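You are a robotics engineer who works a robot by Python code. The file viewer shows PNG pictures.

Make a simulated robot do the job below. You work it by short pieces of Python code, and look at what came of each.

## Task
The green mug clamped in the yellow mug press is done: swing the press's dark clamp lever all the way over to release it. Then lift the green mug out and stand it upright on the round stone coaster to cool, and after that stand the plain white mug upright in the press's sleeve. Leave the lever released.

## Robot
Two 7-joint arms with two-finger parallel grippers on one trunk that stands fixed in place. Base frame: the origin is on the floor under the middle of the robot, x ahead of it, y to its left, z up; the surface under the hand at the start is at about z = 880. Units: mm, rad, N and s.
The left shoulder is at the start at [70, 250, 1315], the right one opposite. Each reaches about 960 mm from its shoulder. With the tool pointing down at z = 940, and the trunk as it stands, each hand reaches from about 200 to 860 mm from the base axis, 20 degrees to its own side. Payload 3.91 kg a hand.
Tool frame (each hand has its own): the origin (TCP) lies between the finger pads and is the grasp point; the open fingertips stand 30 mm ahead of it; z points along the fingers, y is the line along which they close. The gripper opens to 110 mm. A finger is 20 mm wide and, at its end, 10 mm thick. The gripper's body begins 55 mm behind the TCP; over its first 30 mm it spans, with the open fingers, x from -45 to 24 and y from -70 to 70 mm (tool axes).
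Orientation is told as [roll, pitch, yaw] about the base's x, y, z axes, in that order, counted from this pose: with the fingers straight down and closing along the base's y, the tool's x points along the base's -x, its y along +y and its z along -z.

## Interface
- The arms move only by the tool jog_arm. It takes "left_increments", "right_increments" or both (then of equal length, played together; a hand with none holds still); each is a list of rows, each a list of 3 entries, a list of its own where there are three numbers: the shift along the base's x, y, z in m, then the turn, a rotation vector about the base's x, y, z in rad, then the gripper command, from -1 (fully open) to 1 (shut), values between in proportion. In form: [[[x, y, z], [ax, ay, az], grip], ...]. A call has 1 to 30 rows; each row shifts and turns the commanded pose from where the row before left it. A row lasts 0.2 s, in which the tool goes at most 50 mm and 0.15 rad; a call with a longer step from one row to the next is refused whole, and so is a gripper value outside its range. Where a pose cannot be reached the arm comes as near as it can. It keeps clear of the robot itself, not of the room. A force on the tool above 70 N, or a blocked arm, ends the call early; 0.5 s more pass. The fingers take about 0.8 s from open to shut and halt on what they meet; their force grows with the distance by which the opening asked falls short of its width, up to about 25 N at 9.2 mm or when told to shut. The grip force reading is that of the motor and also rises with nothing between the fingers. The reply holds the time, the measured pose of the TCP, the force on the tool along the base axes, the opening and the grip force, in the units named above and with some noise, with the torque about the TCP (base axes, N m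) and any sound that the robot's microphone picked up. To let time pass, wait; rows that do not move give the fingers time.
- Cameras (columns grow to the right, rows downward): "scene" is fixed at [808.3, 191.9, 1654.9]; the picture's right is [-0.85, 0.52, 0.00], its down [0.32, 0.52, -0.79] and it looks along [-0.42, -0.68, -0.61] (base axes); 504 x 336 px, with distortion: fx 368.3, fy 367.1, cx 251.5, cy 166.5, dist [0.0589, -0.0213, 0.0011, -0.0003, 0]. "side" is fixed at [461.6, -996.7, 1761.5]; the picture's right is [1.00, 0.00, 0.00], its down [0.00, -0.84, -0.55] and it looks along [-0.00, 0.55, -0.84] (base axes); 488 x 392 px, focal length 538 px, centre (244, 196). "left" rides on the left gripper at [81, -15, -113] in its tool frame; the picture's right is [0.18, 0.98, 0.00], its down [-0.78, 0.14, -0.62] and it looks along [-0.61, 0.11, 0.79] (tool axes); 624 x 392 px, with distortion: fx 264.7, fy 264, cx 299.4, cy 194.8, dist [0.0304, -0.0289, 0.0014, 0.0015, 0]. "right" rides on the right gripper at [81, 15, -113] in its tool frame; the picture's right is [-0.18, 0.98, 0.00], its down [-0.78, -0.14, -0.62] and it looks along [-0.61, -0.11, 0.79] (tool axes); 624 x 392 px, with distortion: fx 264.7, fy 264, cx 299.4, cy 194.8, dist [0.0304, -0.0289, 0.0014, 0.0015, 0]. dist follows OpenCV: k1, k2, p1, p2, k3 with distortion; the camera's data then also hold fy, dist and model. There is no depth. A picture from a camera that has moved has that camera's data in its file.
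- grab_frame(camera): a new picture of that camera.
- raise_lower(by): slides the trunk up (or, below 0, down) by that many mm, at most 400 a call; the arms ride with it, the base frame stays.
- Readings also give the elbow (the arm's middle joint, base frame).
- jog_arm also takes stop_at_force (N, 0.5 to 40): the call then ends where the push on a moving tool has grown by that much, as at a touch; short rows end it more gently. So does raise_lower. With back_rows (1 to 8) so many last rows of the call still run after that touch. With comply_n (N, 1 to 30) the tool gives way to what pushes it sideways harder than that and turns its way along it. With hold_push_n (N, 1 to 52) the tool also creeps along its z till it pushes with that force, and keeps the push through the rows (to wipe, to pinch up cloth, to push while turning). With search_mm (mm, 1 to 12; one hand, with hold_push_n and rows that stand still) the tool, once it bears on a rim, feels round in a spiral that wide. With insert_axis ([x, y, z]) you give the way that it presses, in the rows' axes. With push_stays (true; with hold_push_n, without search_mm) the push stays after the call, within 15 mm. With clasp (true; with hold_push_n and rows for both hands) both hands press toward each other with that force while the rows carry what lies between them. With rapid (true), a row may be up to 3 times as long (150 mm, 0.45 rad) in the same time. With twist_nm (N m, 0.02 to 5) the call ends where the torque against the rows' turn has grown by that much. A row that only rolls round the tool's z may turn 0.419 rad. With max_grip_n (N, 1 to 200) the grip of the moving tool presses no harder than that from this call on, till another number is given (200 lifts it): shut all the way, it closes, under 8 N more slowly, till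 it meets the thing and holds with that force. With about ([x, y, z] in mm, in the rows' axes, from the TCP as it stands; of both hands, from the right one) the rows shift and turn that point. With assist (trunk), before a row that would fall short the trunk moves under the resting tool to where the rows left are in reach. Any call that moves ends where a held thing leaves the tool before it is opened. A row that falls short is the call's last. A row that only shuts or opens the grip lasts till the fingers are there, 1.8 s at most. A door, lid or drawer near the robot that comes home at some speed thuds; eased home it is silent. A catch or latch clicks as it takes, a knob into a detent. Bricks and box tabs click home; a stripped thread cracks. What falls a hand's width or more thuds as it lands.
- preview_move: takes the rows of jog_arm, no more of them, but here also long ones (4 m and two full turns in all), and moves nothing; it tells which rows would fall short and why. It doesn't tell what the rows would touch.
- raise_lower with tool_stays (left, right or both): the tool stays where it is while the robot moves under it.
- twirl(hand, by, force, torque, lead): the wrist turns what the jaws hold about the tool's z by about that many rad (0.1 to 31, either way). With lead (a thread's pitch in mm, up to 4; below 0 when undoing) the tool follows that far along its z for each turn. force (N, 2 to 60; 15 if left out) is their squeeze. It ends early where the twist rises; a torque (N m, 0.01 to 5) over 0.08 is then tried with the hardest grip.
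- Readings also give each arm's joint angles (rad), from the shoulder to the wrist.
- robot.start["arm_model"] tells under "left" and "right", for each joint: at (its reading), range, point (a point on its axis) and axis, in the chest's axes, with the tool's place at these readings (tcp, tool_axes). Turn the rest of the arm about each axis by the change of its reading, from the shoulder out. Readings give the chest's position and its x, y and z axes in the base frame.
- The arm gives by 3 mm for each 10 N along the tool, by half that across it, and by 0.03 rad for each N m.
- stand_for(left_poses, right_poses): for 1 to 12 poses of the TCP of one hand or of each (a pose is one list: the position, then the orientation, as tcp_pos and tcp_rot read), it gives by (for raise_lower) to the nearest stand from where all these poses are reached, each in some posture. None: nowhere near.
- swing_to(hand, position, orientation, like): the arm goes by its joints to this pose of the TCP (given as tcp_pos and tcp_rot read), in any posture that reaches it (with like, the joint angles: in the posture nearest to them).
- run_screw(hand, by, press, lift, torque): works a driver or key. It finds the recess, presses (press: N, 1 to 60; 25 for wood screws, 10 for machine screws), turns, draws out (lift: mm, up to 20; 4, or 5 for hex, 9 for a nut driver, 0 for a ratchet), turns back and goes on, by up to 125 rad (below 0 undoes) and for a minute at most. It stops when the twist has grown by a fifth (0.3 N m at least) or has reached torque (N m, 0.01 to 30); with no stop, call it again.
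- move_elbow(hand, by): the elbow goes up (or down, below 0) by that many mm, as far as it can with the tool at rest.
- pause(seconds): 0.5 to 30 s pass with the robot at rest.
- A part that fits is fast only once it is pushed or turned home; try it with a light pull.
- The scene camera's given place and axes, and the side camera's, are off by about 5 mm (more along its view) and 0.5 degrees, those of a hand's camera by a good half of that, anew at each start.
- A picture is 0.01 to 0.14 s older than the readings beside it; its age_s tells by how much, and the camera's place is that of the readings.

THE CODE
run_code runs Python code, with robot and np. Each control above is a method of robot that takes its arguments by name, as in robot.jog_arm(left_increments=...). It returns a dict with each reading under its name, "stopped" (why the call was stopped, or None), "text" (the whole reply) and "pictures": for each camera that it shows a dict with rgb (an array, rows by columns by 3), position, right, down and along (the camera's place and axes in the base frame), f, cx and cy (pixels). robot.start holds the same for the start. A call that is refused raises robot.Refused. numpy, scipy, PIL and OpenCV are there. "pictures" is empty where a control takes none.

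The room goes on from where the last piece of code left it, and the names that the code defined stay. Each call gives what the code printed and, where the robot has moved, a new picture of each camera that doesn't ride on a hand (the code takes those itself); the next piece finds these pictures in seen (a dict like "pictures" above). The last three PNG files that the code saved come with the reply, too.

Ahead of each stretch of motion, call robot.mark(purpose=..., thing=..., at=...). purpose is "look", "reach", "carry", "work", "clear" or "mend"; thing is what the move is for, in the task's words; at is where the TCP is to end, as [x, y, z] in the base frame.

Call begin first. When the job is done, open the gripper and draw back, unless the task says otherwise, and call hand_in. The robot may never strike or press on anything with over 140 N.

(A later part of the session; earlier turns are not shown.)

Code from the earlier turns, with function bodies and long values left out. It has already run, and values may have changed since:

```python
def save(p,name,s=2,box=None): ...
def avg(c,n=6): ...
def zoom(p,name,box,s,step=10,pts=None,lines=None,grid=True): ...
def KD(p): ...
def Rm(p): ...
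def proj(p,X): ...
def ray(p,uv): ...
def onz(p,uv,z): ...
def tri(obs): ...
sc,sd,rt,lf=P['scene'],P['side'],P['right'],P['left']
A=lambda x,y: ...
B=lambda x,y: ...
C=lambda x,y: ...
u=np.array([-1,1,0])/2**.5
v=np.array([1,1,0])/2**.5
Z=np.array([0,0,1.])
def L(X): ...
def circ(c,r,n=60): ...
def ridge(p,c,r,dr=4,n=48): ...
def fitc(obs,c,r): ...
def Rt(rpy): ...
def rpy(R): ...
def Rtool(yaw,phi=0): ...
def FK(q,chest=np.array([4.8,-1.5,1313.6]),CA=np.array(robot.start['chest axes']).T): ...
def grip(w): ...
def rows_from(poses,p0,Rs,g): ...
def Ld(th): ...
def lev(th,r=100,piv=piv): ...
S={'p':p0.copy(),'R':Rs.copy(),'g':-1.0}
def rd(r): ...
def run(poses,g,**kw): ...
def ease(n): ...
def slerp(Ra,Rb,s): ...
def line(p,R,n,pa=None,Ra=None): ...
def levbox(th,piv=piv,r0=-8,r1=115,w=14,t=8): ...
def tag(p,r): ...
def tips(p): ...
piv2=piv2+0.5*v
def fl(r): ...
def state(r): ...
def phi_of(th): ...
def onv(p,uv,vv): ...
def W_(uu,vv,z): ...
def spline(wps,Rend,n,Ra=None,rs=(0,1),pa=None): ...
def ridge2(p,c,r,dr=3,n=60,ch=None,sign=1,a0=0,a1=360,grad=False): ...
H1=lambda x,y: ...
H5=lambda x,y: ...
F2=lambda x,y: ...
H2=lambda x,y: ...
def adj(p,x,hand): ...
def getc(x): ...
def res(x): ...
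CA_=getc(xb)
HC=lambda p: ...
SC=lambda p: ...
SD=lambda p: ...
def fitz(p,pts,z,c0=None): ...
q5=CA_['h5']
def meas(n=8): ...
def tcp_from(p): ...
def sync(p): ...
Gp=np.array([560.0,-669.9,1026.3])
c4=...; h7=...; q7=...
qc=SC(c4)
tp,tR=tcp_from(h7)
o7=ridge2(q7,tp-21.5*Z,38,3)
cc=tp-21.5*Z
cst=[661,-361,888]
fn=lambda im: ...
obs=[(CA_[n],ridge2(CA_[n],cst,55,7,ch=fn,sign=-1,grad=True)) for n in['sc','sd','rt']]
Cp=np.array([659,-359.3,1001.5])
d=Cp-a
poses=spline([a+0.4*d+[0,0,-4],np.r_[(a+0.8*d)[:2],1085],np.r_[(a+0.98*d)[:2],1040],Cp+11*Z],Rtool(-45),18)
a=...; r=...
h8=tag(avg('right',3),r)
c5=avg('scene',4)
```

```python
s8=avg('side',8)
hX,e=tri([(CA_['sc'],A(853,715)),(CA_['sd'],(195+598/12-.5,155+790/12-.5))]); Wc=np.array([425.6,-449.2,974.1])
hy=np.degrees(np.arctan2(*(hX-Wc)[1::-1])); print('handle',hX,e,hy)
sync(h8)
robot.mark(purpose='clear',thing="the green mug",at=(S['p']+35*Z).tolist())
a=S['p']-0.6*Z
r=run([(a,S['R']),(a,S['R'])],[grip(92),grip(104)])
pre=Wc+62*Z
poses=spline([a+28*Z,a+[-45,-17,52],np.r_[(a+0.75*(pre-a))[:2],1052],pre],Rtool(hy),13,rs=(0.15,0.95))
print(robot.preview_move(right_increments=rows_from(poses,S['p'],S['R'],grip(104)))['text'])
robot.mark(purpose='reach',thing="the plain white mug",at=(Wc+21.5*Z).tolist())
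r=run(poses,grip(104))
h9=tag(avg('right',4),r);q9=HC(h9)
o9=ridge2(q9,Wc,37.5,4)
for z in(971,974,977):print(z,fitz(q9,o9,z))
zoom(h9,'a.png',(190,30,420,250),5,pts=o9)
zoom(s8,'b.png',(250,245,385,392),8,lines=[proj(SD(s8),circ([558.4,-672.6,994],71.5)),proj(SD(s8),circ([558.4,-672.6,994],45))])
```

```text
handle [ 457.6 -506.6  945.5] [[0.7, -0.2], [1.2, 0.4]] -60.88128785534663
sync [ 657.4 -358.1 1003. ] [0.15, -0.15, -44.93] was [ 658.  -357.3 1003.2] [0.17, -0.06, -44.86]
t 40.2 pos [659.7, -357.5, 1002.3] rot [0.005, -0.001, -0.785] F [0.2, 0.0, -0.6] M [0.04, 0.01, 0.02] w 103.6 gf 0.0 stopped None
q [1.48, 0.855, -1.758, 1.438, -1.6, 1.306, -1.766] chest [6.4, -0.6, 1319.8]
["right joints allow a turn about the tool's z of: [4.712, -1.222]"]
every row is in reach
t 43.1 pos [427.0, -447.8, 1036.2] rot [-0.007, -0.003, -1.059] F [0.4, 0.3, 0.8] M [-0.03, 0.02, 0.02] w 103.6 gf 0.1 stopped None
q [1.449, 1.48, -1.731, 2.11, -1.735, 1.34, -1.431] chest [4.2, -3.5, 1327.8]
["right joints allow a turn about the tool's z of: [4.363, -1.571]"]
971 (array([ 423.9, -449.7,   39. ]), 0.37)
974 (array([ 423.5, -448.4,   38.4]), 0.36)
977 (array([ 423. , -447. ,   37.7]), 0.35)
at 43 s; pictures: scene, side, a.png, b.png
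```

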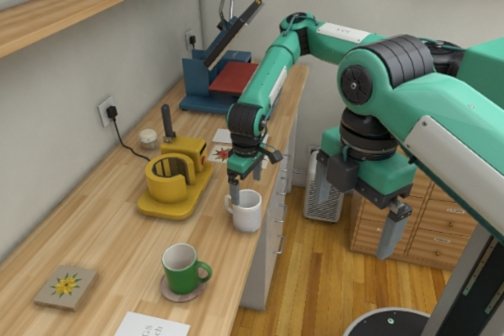

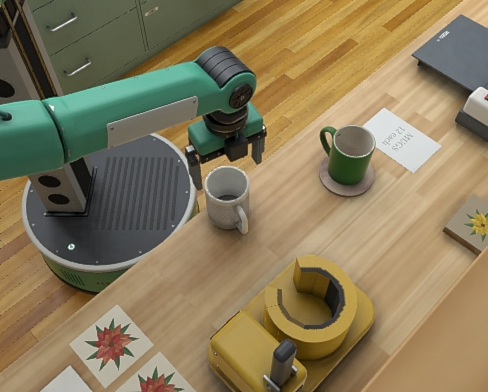

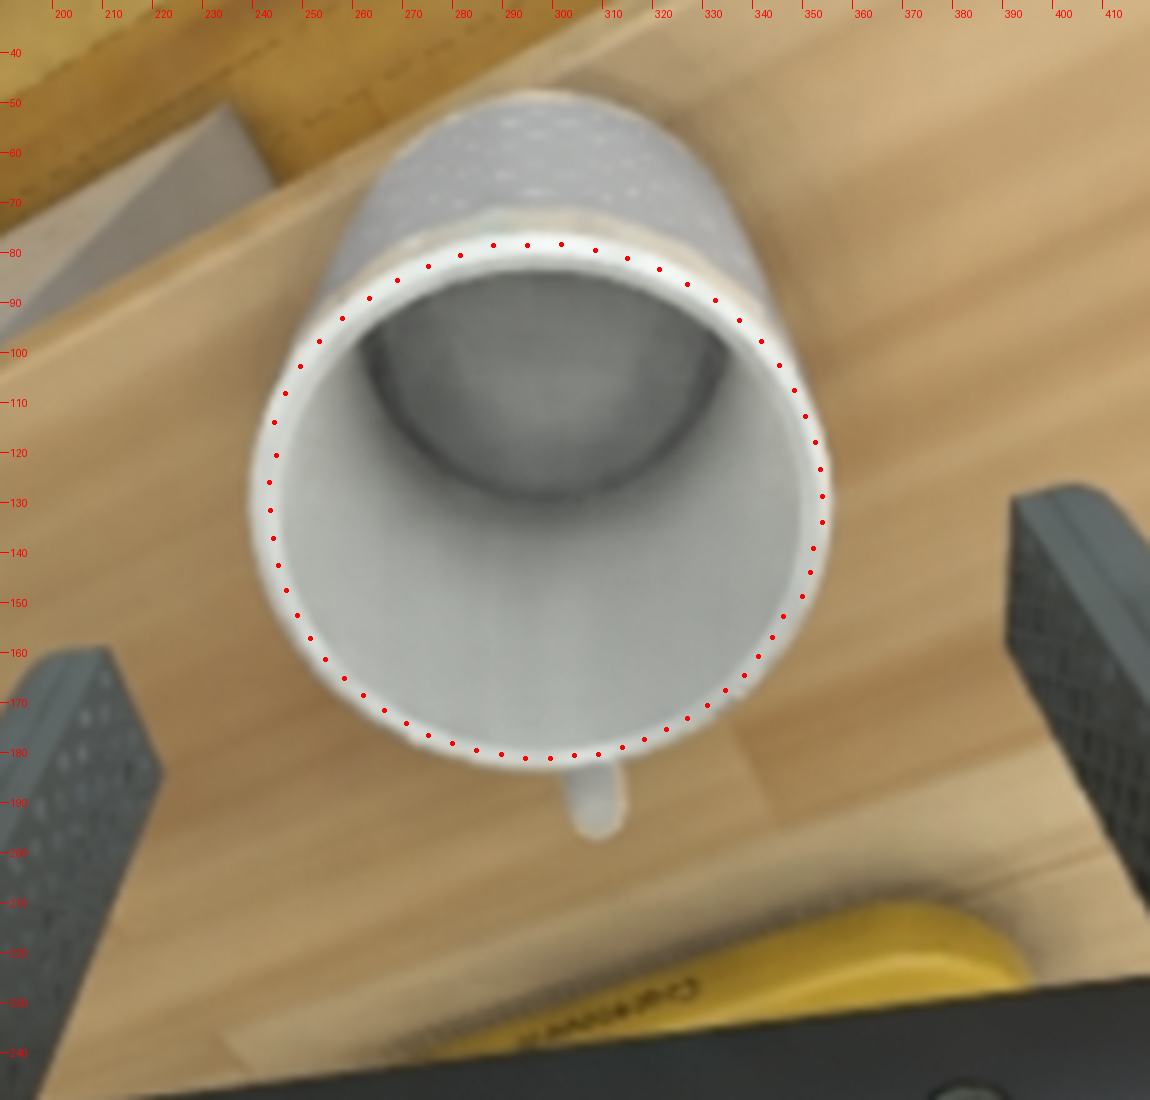

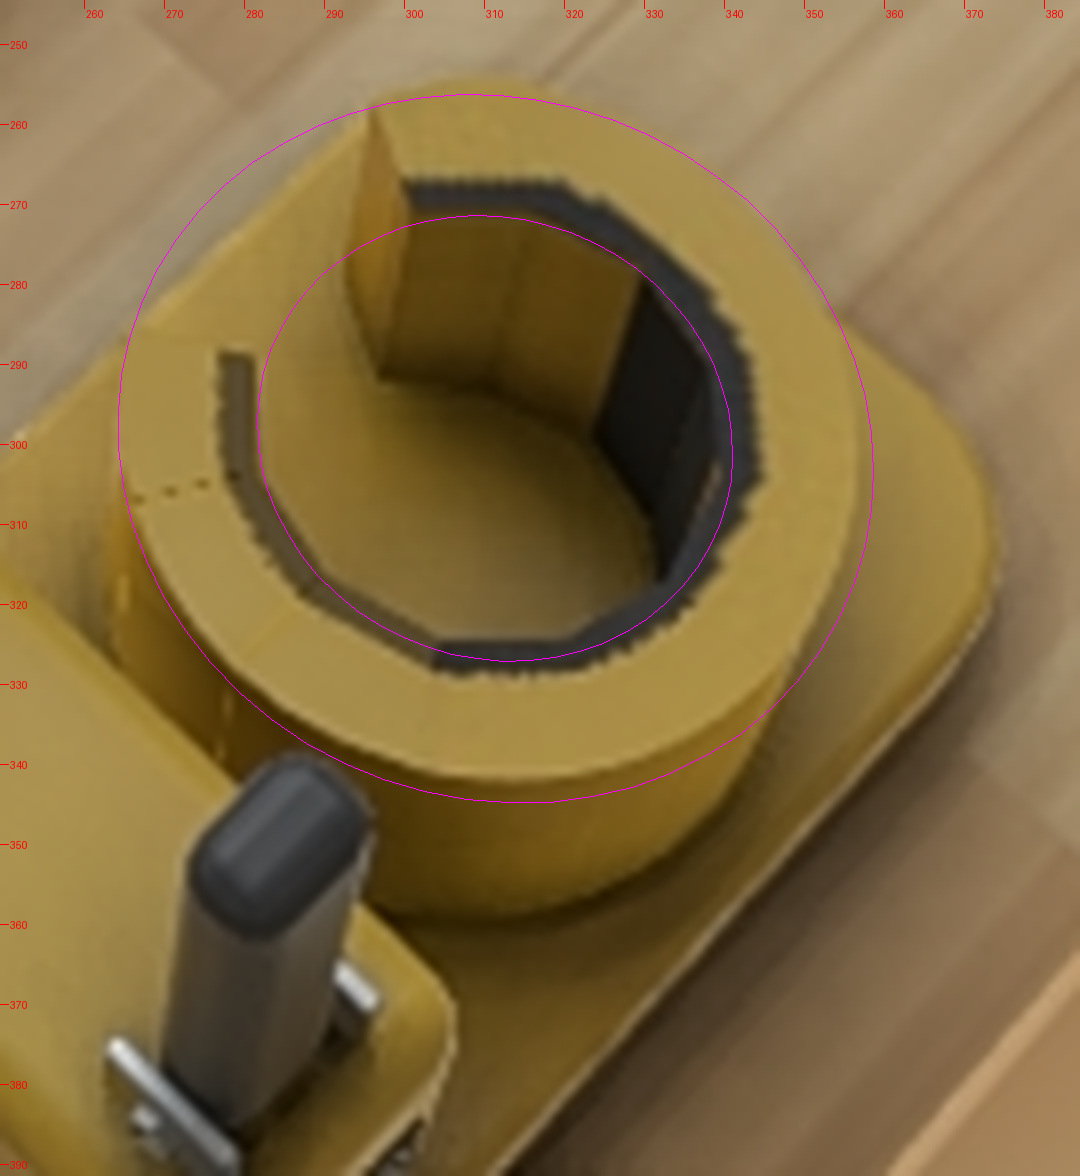

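```python
oo=ridge2(q9,[423.5,-448.4,973],40.8,2.5,sign=-1,grad=True,a0=-170,a1=40)
for z in(971,973,975,977):print(z,fitz(q9,oo,z))
og=ridge2(q5,[560,-669.8,1003.5],40.8,2,ch=lambda im:im[:,:,1],sign=-1,grad=True,a0=-170,a1=-100)
oS=ridge2(CA_['sd'],[425.6,-449.2,973],40.8,3,sign=-1,grad=True,a0=0,a1=180)
oC=ridge2(CA_['sc'],[425.6,-449.2,973],40.8,4,sign=-1,grad=True,a0=150,a1=330)
print(fitc([(q9,oo),(CA_['sd'],oS),(CA_['sc'],oC)],[424,-449,973],40.5))
hp=onz(q9,(190+596/5-.5,30+805/5-.5),962); print(hp,np.degrees(np.arctan2(hp[1]+448.4,hp[0]-423.5)))
print(tcp_from(h9)[0])
# fingertips vs rim in the fixed cameras
s9=avg('side',6); tp,tR=tcp_from(h9); h9['tp'],h9['tR'],h9['w']=tp,tR,107
zoom(s9,'a.png',(175,125,280,240),9,lines=[proj(SD(s9),l) for l in tips(h9)]+[proj(SD(s9),circ([423.5,-448.4,973],40.8))])
```

```text
971 (array([ 423.7, -450. ,   41.1]), 0.29)
973 (array([ 423.4, -449. ,   40.7]), 0.29)
975 (array([ 423.1, -448.1,   40.2]), 0.29)
977 (array([ 422.9, -447.2,   39.7]), 0.28)
(array([ 424.4, -448.9,  975.8,   39.6]), np.float64(1.1906386099107833))
[ 450.5 -499.2  962. ] -61.987274956022205
[ 425.3 -447.7 1034.5]
at 43 s; pictures: a.png
```

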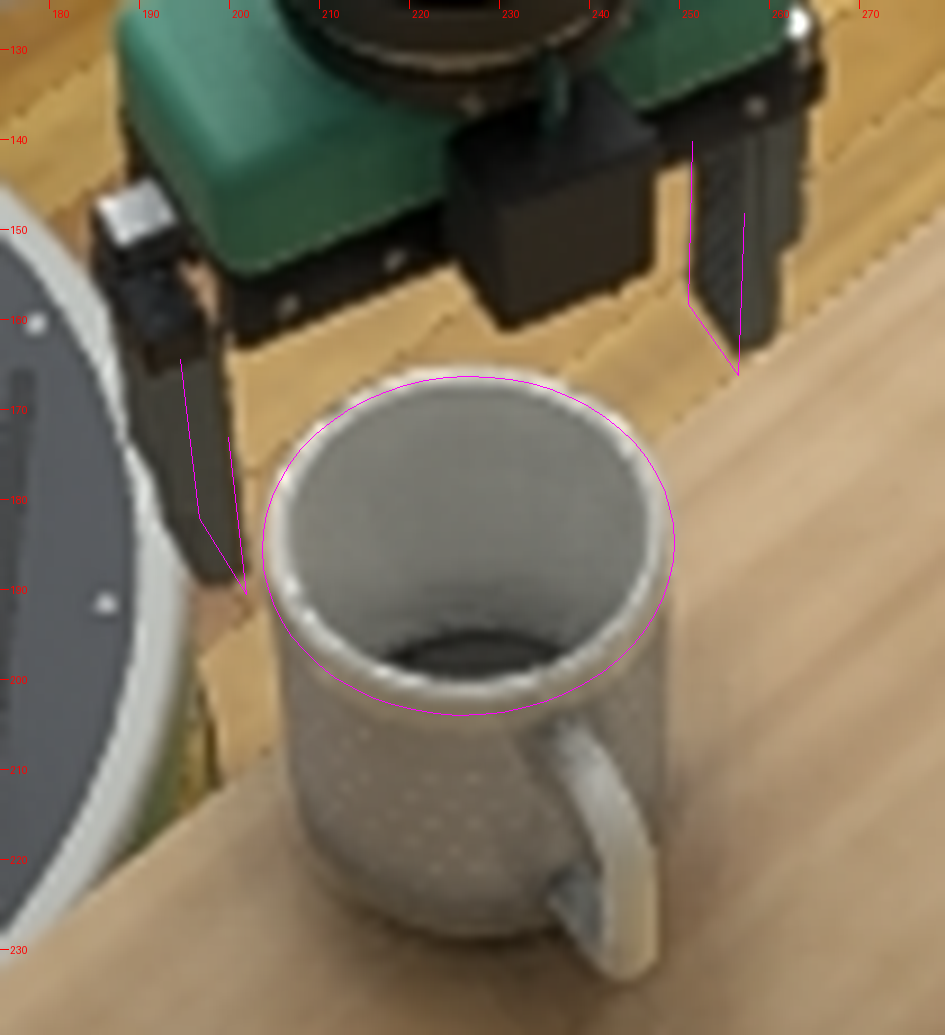

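```python
sync(h9); S['p']=0.6*S['p']+0.4*np.array(r['right_tcp_pos'])
Wg=np.array([423.4,-448.7,997.0]); hy=-61.5
Sc=np.array([558.4,-672.6,1126.])
def carry(a,Ra):
    d=Sc-a; d[2]=0
    pos=spline([a+35*Z,np.r_[(a+0.12*d)[:2],1100],np.r_[(a+0.45*d)[:2],1142],np.r_[(a+0.85*d)[:2],1142],Sc],Ra,30,pa=a,Ra=Ra)
    out=[]
    for i,(p_,_) in enumerate(pos):
        k=np.clip((i+1-3)/26,0,1); k=0.65*k+0.35*k*k*(3-2*k)
        out.append((p_,Rtool(hy+k*(-225-hy))))
    return out
down=line(Wg,Rtool(hy),6)
cp=carry(Wg,Rtool(hy))
print(max(np.linalg.norm(rw[1]) for rw in rows_from(cp,Wg,Rtool(hy),1)))
pv=robot.preview_move(right_increments=rows_from([down[-1]]+cp[1::2]+[(Sc-100*Z,Rtool(-225))],S['p'],S['R'],1));print(pv['text'])
if pv['text'].startswith('every'):
    robot.mark(purpose='reach',thing="the plain white mug",at=Wg.tolist())
    r=run(down+[down[-1]]*3,[grip(x) for x in[104,102,100,98,96,94,84,74]]+[1])
    h10=tag(avg('right',4),r);q10=HC(h10);tp,tR=tcp_from(h10);print(tp)
    oo=ridge2(q10,[tp[0],tp[1],974],40.5,2.5,sign=-1,grad=True,a0=-130,a1=10)
    o10=ridge2(q10,[tp[0],tp[1],975],38,3)
    for z in(972,974,976):print(z,fitz(q10,oo,z),fitz(q10,o10,z))
    zoom(h10,'a.png',(170,30,450,260),4.5,pts=oo)
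```

```text
sync [ 425.3 -447.7 1034.5] [-0.4, -0.04, -60.72] was [ 425.6 -449.2 1036.1] [0.0, 0.0, -60.88]
0.12884772054595575
every row is in reach
t 46.0 pos [422.6, -448.9, 998.5] rot [0.005, 0.001, -1.074] F [1.8, 0.0, 0.8] M [-0.03, -0.03, 0.01] w 79.8 gf 25.1 stopped None
q [1.377, 1.463, -1.765, 2.082, -1.789, 1.243, -1.408] chest [4.6, -3.4, 1327.8]
["right joints allow a turn about the tool's z of: [4.363, -1.571]"]
[ 422.8 -450.4  996.8]
972 (array([ 424.8, -453.8,   40.4]), 0.3) (array([ 422.5, -451.2,   38. ]), 0.98)
974 (array([ 424.4, -452.6,   39.8]), 0.3) (array([ 422.1, -450.1,   37.4]), 0.97)
976 (array([ 423.9, -451.4,   39.2]), 0.29) (array([ 421.7, -448.9,   36.9]), 0.96)
at 46 s; pictures: scene, side, a.png
```

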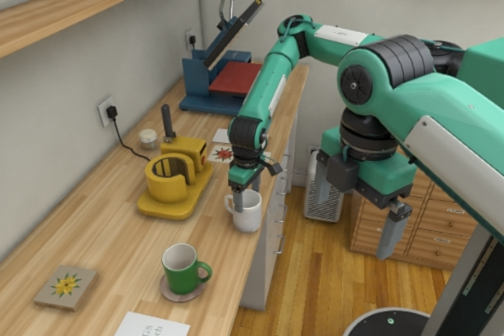

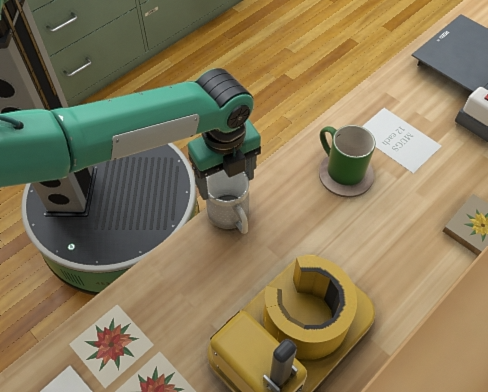

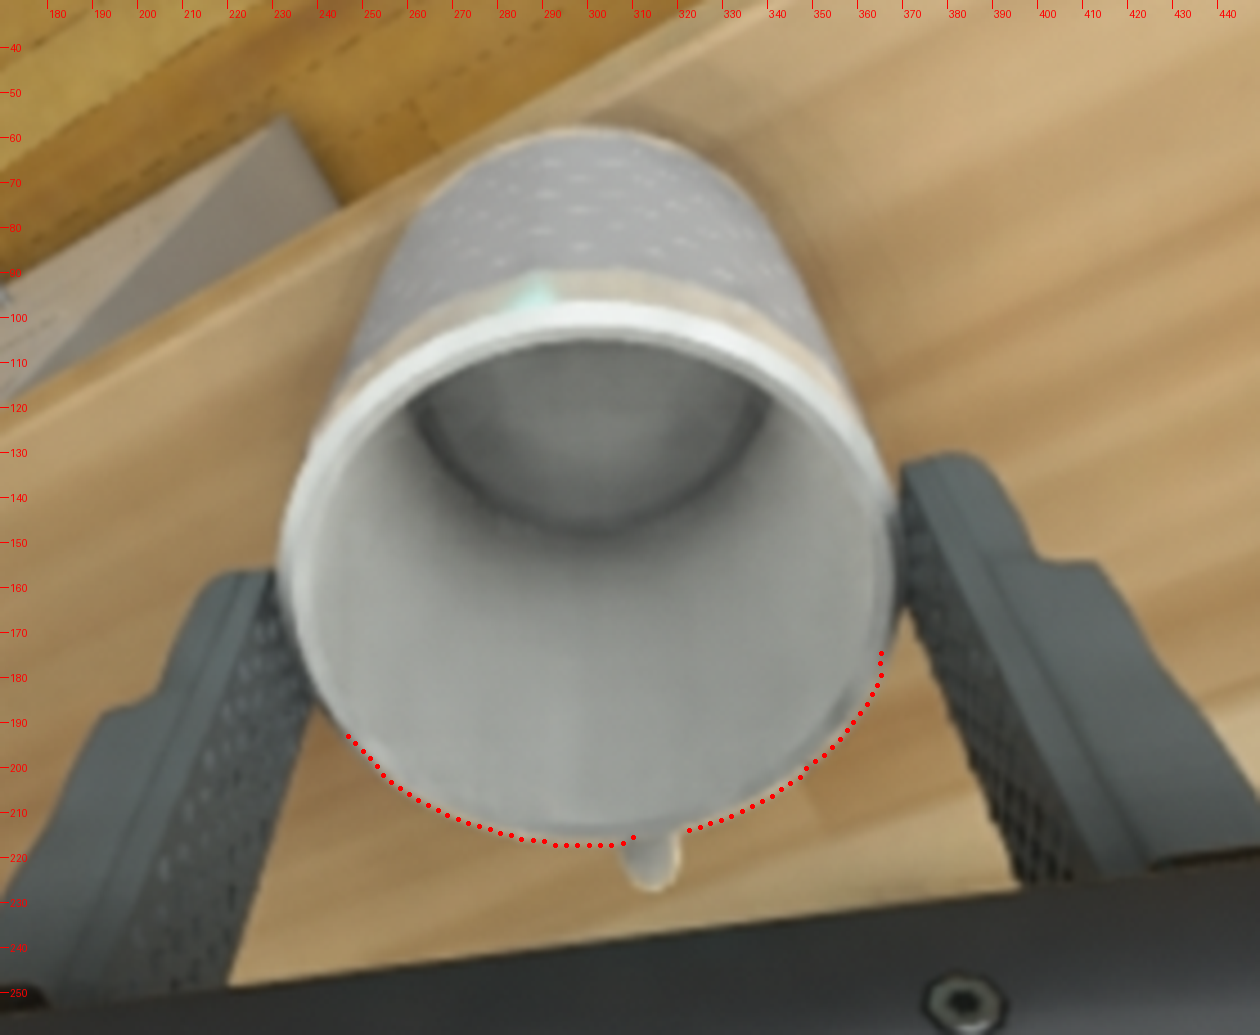

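```python
cp=carry(S['p'],S['R'])
robot.mark(purpose='carry',thing="the plain white mug",at=[558.4,-672.6,1026])
r=run(cp,1)
h11=tag(avg('right',4),r);q11=HC(h11);tp,tR=tcp_from(h11);print(tp,np.degrees(rpy(tR)))
c6=avg('scene',8);s11=avg('side',8)
zoom(h11,'a.png',(170,10,450,260),4.5,lines=[proj(q11,circ([558.4,-672.6,994],71.5))])
zoom(c6,'b.png',(125,100,215,210),10,lines=[proj(SC(c6),circ(tp-22*Z,41)),proj(SC(c6),circ(tp-112*Z,39))])
zoom(s11,'c.png',(240,220,385,370),7,lines=[proj(SD(s11),circ(tp-22*Z,41)),proj(SD(s11),circ(tp-112*Z,39))])
```

```text
t 52.3 pos [558.4, -673.7, 1125.5] rot [-0.001, -0.002, 2.36] F [-0.2, 0.0, -3.5] M [-0.05, -0.02, -0.03] w 79.8 gf 24.7 stopped None
q [1.473, 1.326, -1.484, 1.279, -1.592, 1.557, 0.735] chest [5.5, -4.1, 1335.8]
["right joints allow a turn about the tool's z of: [2.269, -3.665]"]
[ 557.  -673.7 1125. ] [  0.1  -0.3 135.2]
at 52 s; pictures: scene, side, a.png, b.png, c.png
```

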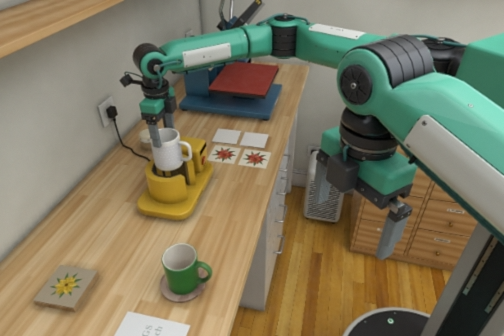

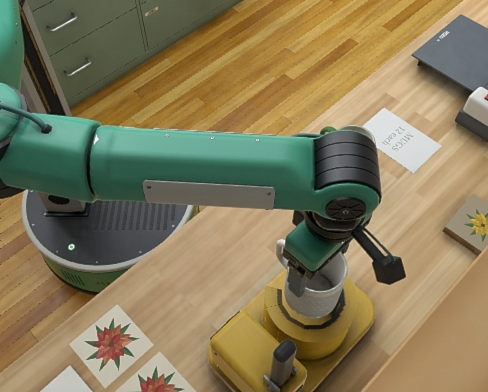

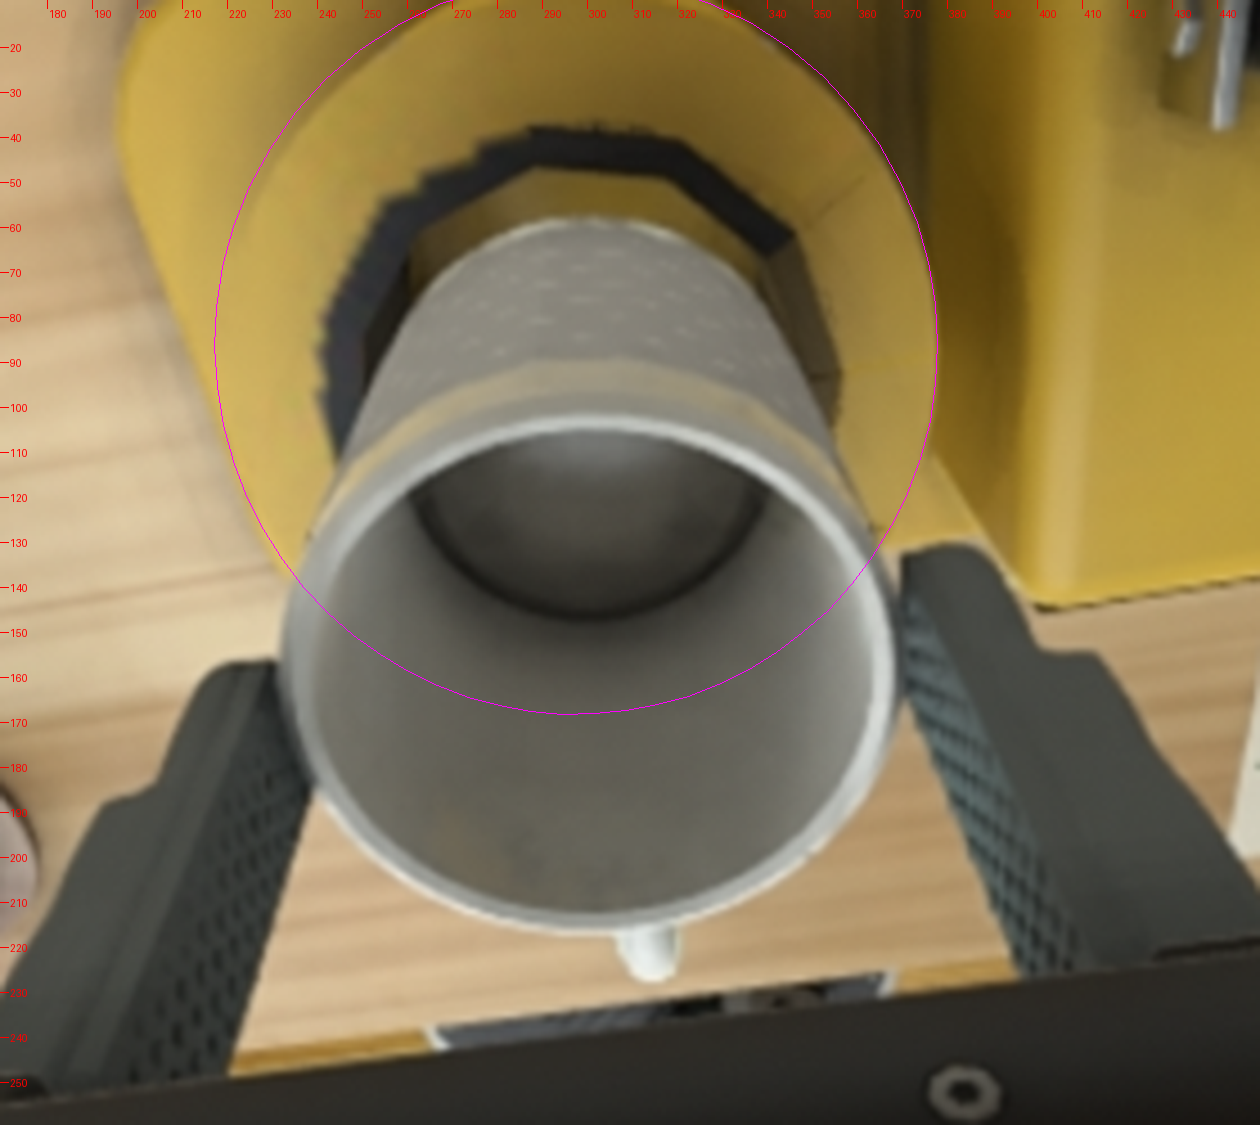

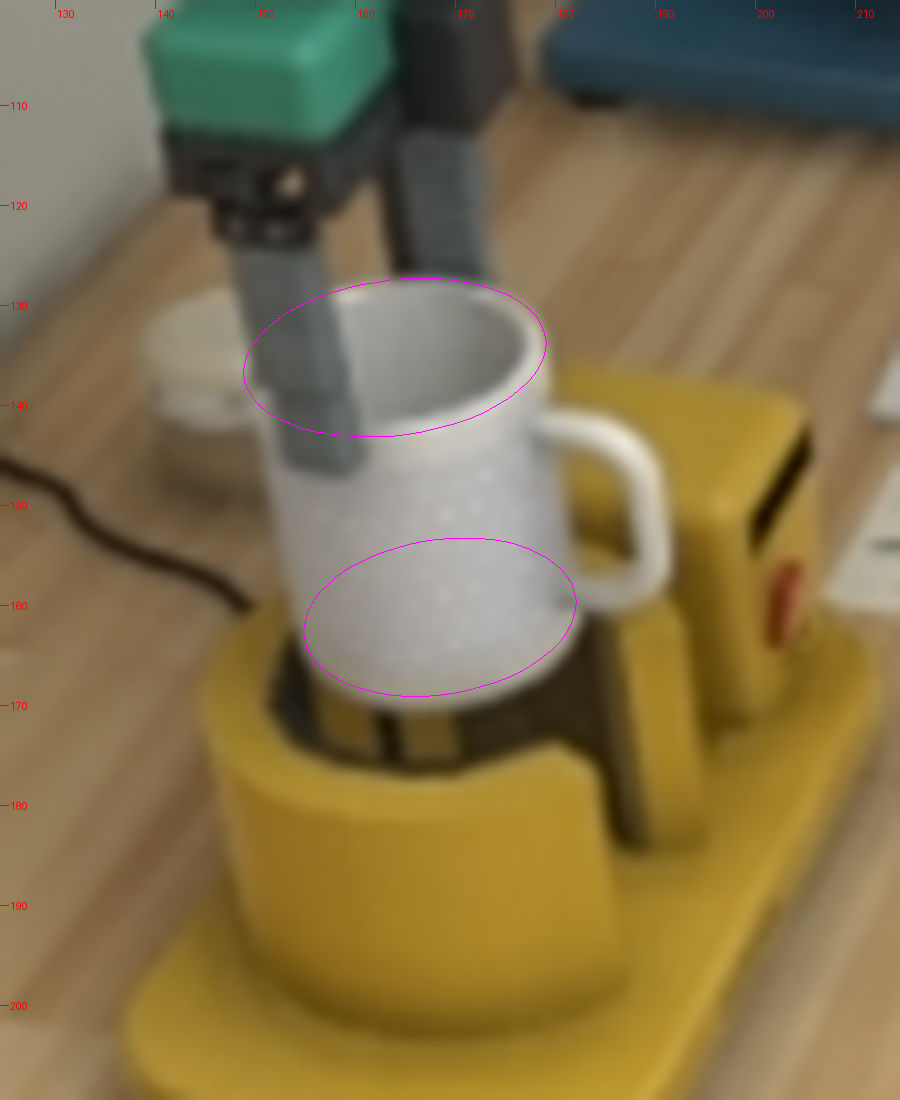

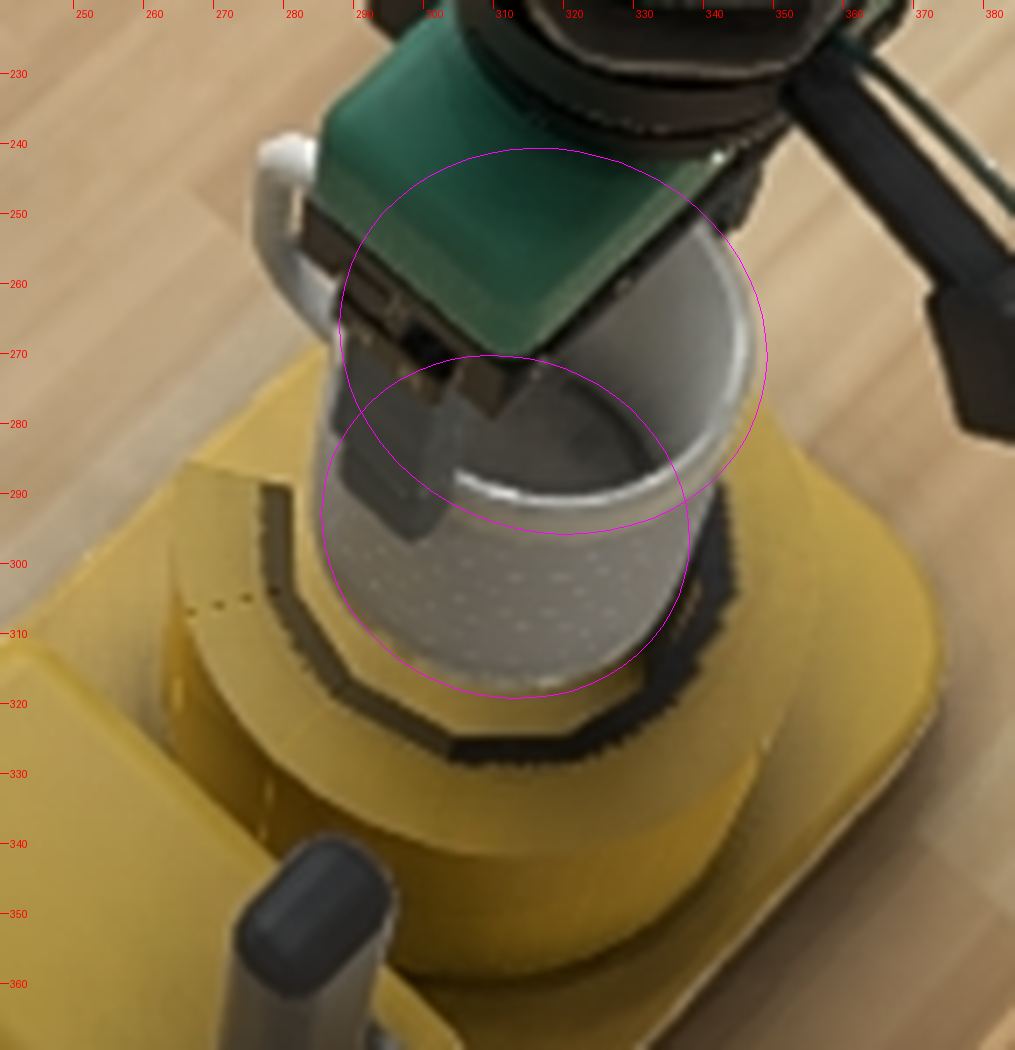

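```python
Hh=lambda x,y:(170+x/4.5-.5,10+y/4.5-.5); Ss=lambda x,y:(240+x/7-.5,220+y/7-.5)
vh=[Hh(*q) for q in[(363,335),(412,235),(530,166),(667,178),(765,256),(812,372)]]
vs=[Ss(*q) for q in[(294,487),(294,592),(349,676),(455,735),(571,736),(646,688),(708,590)]]
print('sleeve hand',fitz(q11,vh,994),'side',fitz(SD(s11),vs,994))
bh=[Hh(*q) for q in[(425,300),(470,255),(520,229),(590,216),(660,227),(715,257),(750,292)]]
bs=[Ss(*q) for q in[(312,520),(335,590),(385,648),(450,680),(520,689),(590,675),(650,635),(690,565)]]
for z in(1012,1016,1020): print(z,'bottom hand',fitz(q11,bh,z),'side',fitz(SD(s11),bs,z))
rh=[Hh(*q) for q in[(283,660),(310,780),(400,873),(500,922),(590,935),(720,918),(830,840),(890,730),(897,650)]]
print('rim hand',fitz(q11,rh,tp[2]-23),tp)
rs_=[Ss(*q) for q in[(460,480),(505,493),(570,501),(650,482),(715,430),(746,350),(735,275)]]
print('rim side',fitz(SD(s11),rs_,tp[2]-21))
```

```text
sleeve hand (array([ 556.8, -672.6,   45.8]), 0.31) side (array([ 557.5, -669.5,   45.8]), 0.51)
1012 bottom hand (array([ 556.9, -675. ,   38.4]), 0.05) side (array([ 556.6, -669.5,   41. ]), 0.21)
1016 bottom hand (array([ 557.8, -676.2,   37.7]), 0.05) side (array([ 556.1, -671.3,   40.8]), 0.2)
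1020 bottom hand (array([ 558.6, -677.4,   37.1]), 0.05) side (array([ 555.6, -673. ,   40.6]), 0.2)
rim hand (array([ 555.1, -671.8,   40.1]), 0.58) [ 557.  -673.7 1125. ]
rim side (array([ 555.7, -670.1,   38.5]), 0.2)
at 52 s; pictures: none, as the robot has not moved
```

```python
sync(h11)
a=S['p'].copy(); off=-0.5*u+1.4*v
dz=np.cumsum([3,4]+[5]*17+[3,2,2,2,2,2,2])
poses=[(a+off*min(1,(i+1)/3)-d*Z,slerp(S['R'],Rtool(-225),min(1,(i+1)/3))) for i,d in enumerate(dz)]
print(poses[-1][0])
robot.mark(purpose='carry',thing="the plain white mug",at=[557.5,-672.3,1026])
r=run(poses,1,stop_at_force=3.5)
h12=tag(avg('right',4),r);q12=HC(h12);tp,tR=tcp_from(h12);print(tp,np.degrees(rpy(tR)))
c7=avg('scene',8)
zoom(h12,'a.png',(150,10,470,260),4)
zoom(c7,'b.png',(130,130,210,210),12)
```

```text
sync [ 557.  -673.7 1125. ] [0.07, -0.27, 135.17] was [ 558.4 -672.6 1126. ] [0.0, 0.0, 135.0]
[ 558.3 -673.1 1018. ]
t 57.7 pos [559.9, -672.2, 1027.3] rot [0.001, 0.003, 2.35] F [0.8, 0.1, -1.2] M [-0.05, 0.02, 0.01] w 79.8 gf 24.5 stopped stopped in row 24 (right hand): the force on the tool changed by as much as was asked; the commanded pose now lies on the row's line, as far along as the tool got
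q [1.302, 1.29, -1.518, 1.232, -1.578, 1.346, 0.731] chest [5.5, -3.7, 1335.8]
["right joints allow a turn about the tool's z of: [2.269, -3.665]", "stopped in row 24 (right hand): the force on the tool changed by as much as was asked; the commanded pose now lies on the row's line, as far along as the tool got"]
[ 561.7 -673.7 1027.3] [ -0.1   0.2 134.7]
at 58 s; pictures: scene, side, a.png, b.png
```

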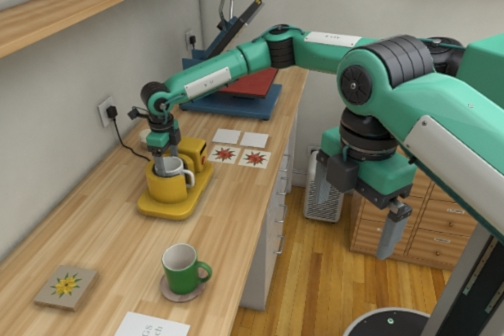

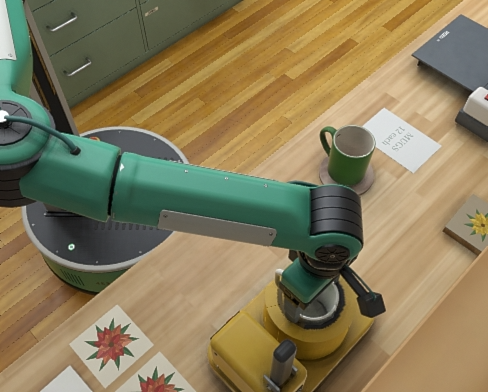

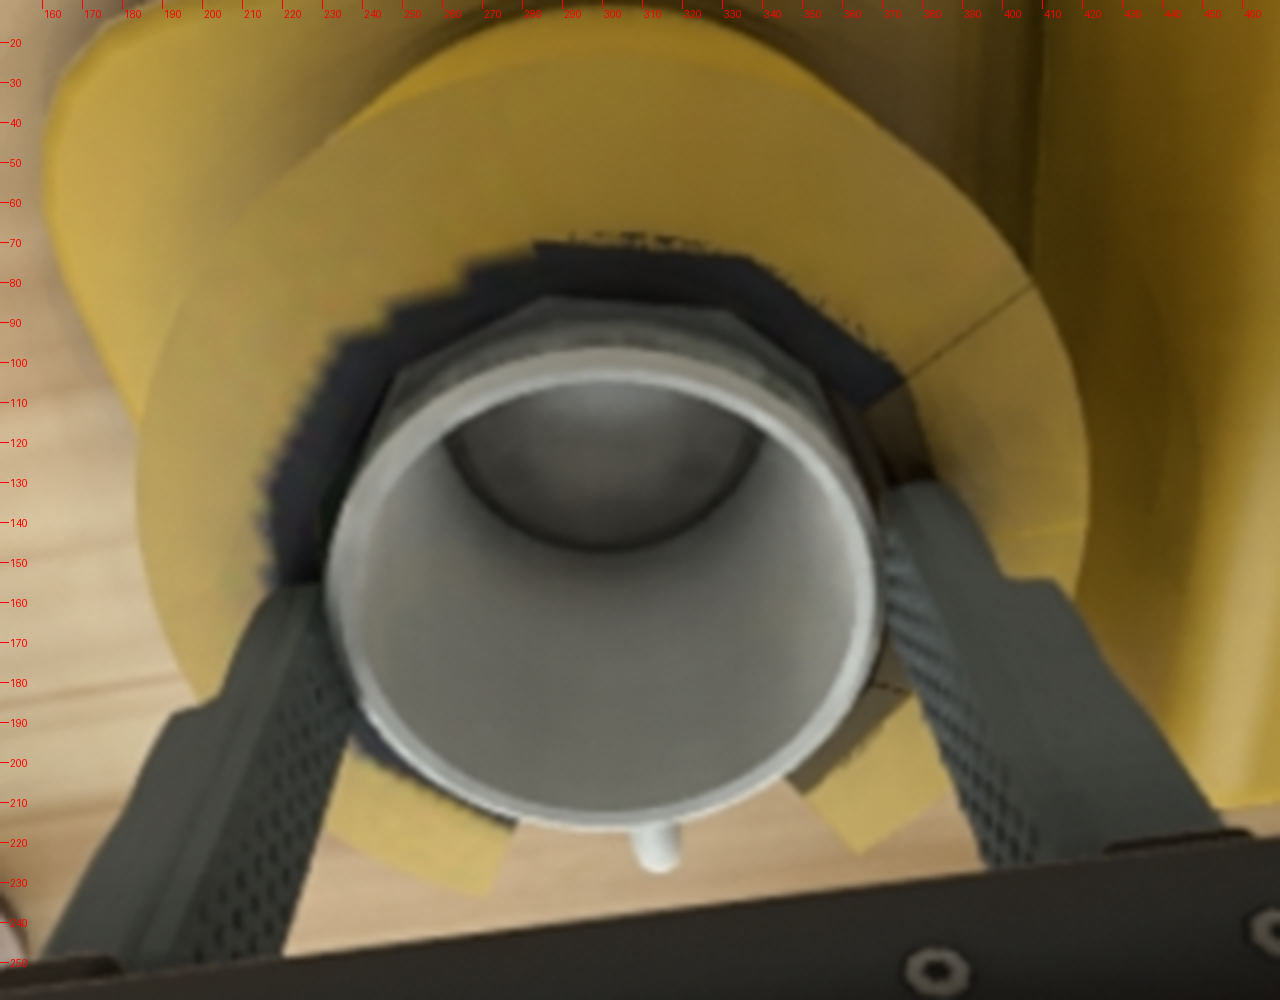

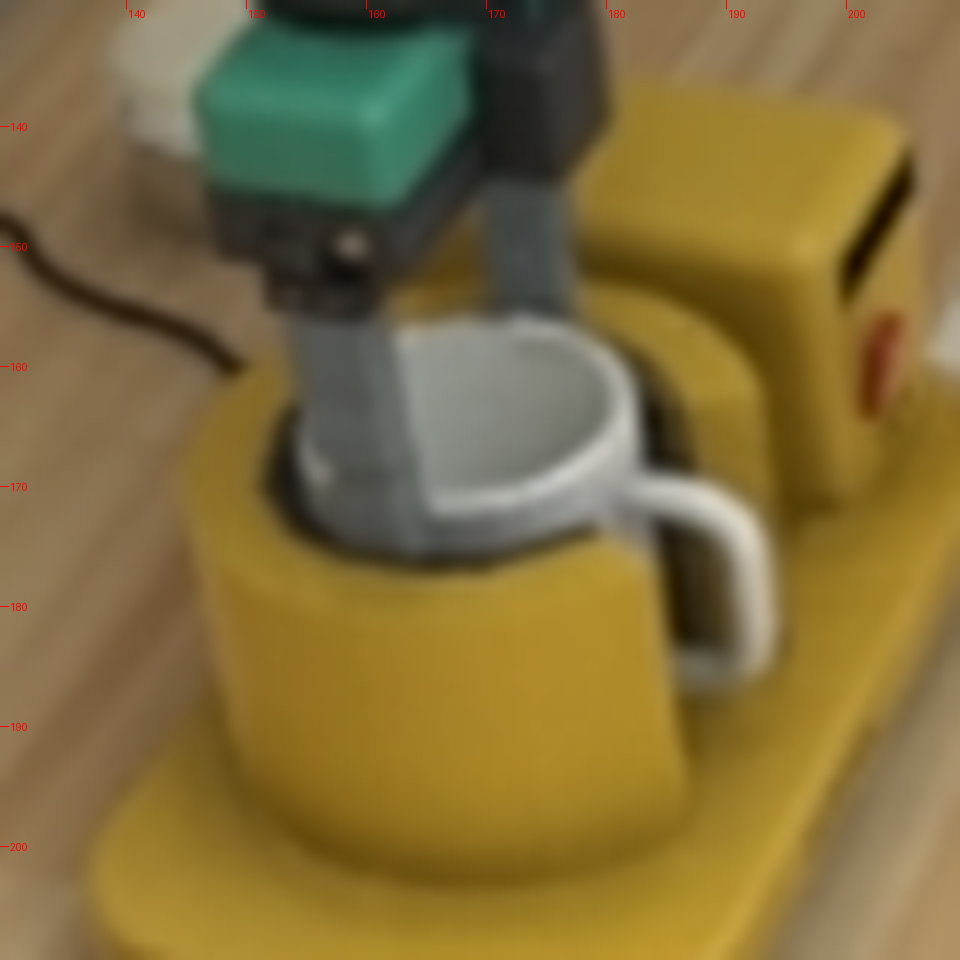

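```python
a=S['p'].copy()
end=a+150*Z+130*u
poses=[(a,S['R']),(a,S['R'])]+spline([a+40*Z,a+105*Z+45*u,end],S['R'],11)
g=[grip(92),grip(104)]+[-1]*11
print(robot.preview_move(right_increments=rows_from(poses,S['p'],S['R'],g))['text'])
robot.mark(purpose='clear',thing="the plain white mug",at=end.tolist())
r=run(poses,g)
c8=avg('scene',8);s13=avg('side',8)
zoom(c8,'a.png',(120,90,280,310),5,lines=[proj(SC(c8),l) for l in levbox(90,piv2+3*u+2*Z)])
zoom(s13,'b.png',(195,110,400,392),4.5)
# press against its start picture
d=np.abs(s13['rgb'].astype(float)/s13['rgb'][300:390,400:480].mean()-sd['rgb'].astype(float)/sd['rgb'][300:390,400:480].mean())
save((np.clip(d*300,0,255)).astype(np.uint8),'c.png',2)
```

```text
every row is in reach
t 61.0 pos [468.3, -581.4, 1176.3] rot [0.002, 0.005, 2.35] F [-0.1, 0.3, 0.8] M [-0.01, 0.01, 0.01] w 109.8 gf 0.1 stopped None
q [1.459, 1.539, -1.368, 1.787, -1.562, 1.656, 1.038] chest [3.7, -2.7, 1335.0]
["right joints allow a turn about the tool's z of: [1.92, -4.014]"]
at 61 s; pictures: scene, side, a.png, b.png, c.png
```

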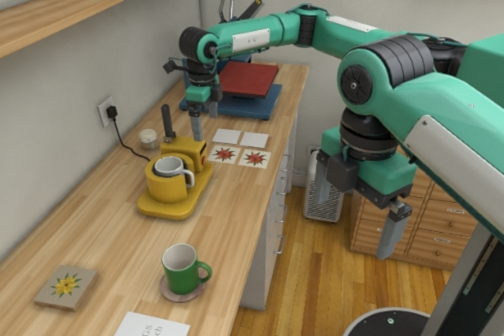

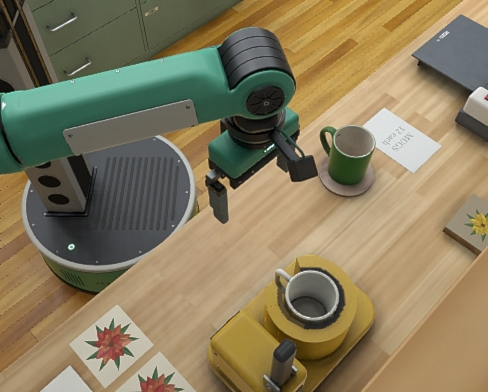

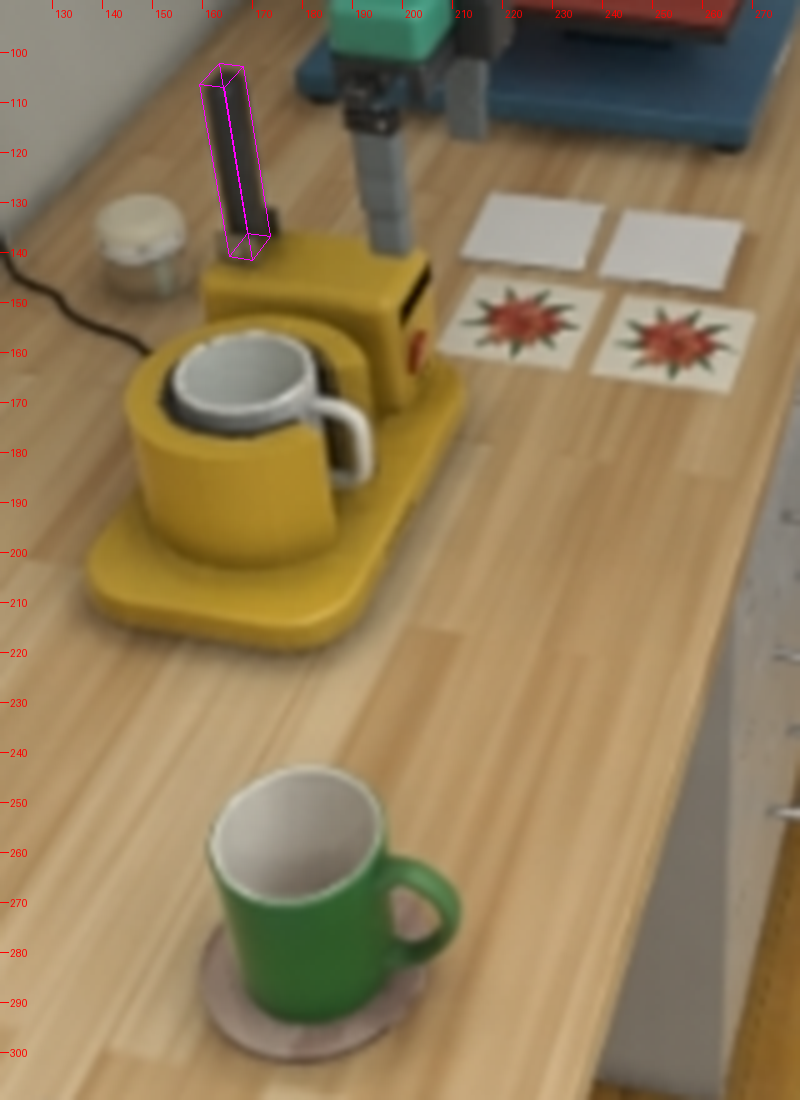

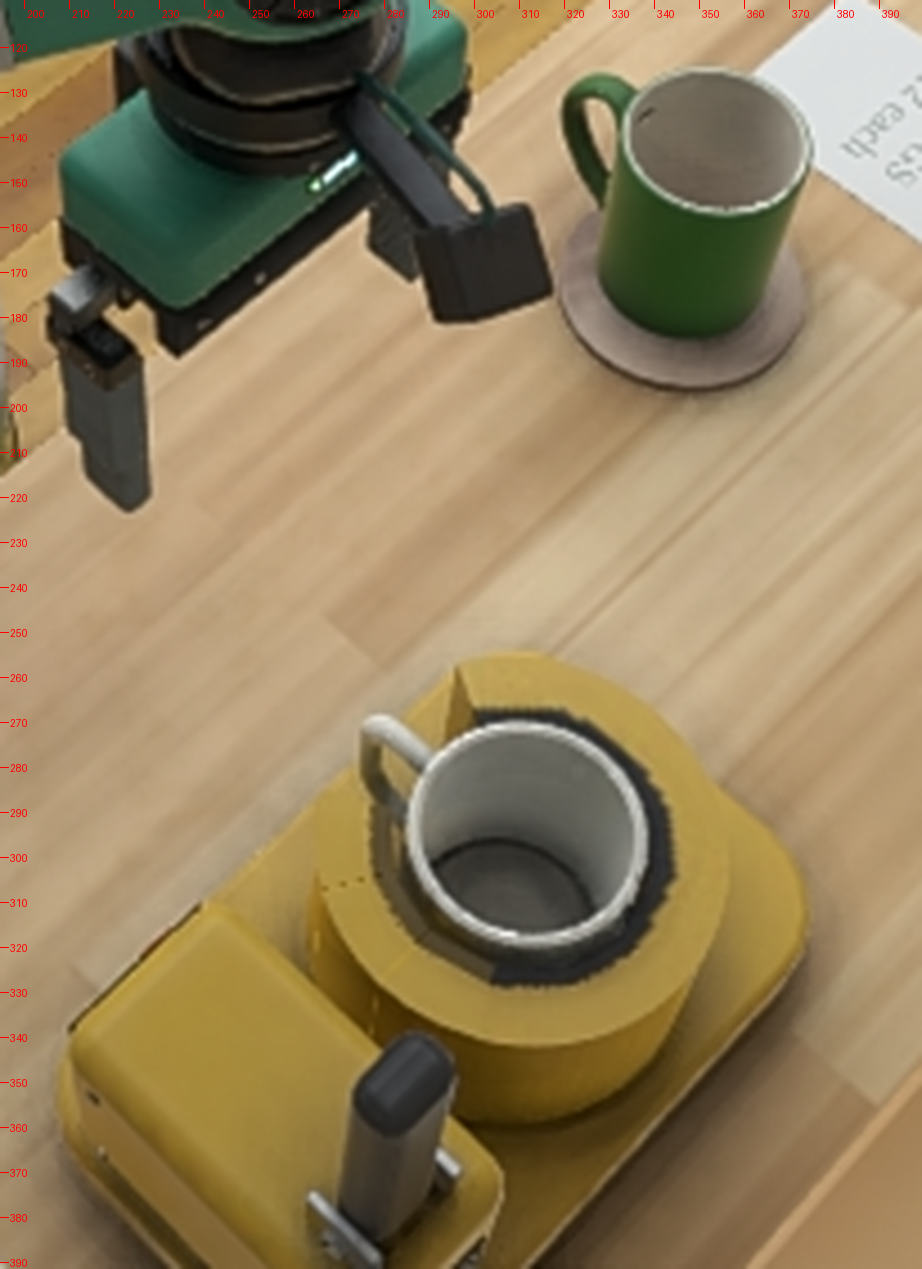

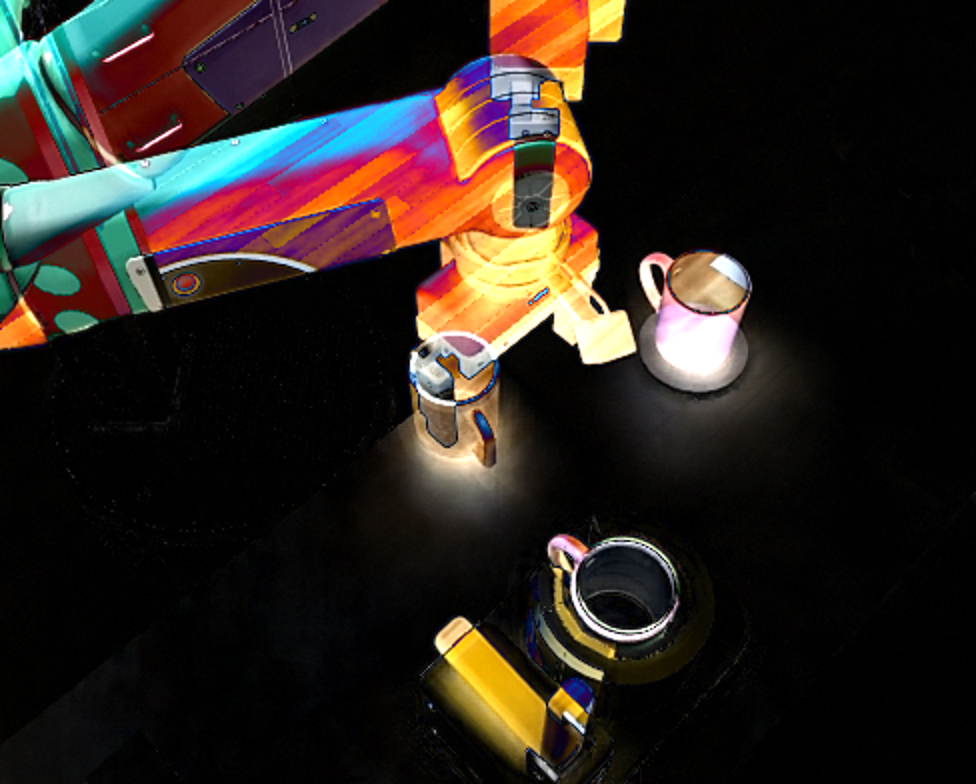

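Request:
hand_in()

```text
Handed in.
```

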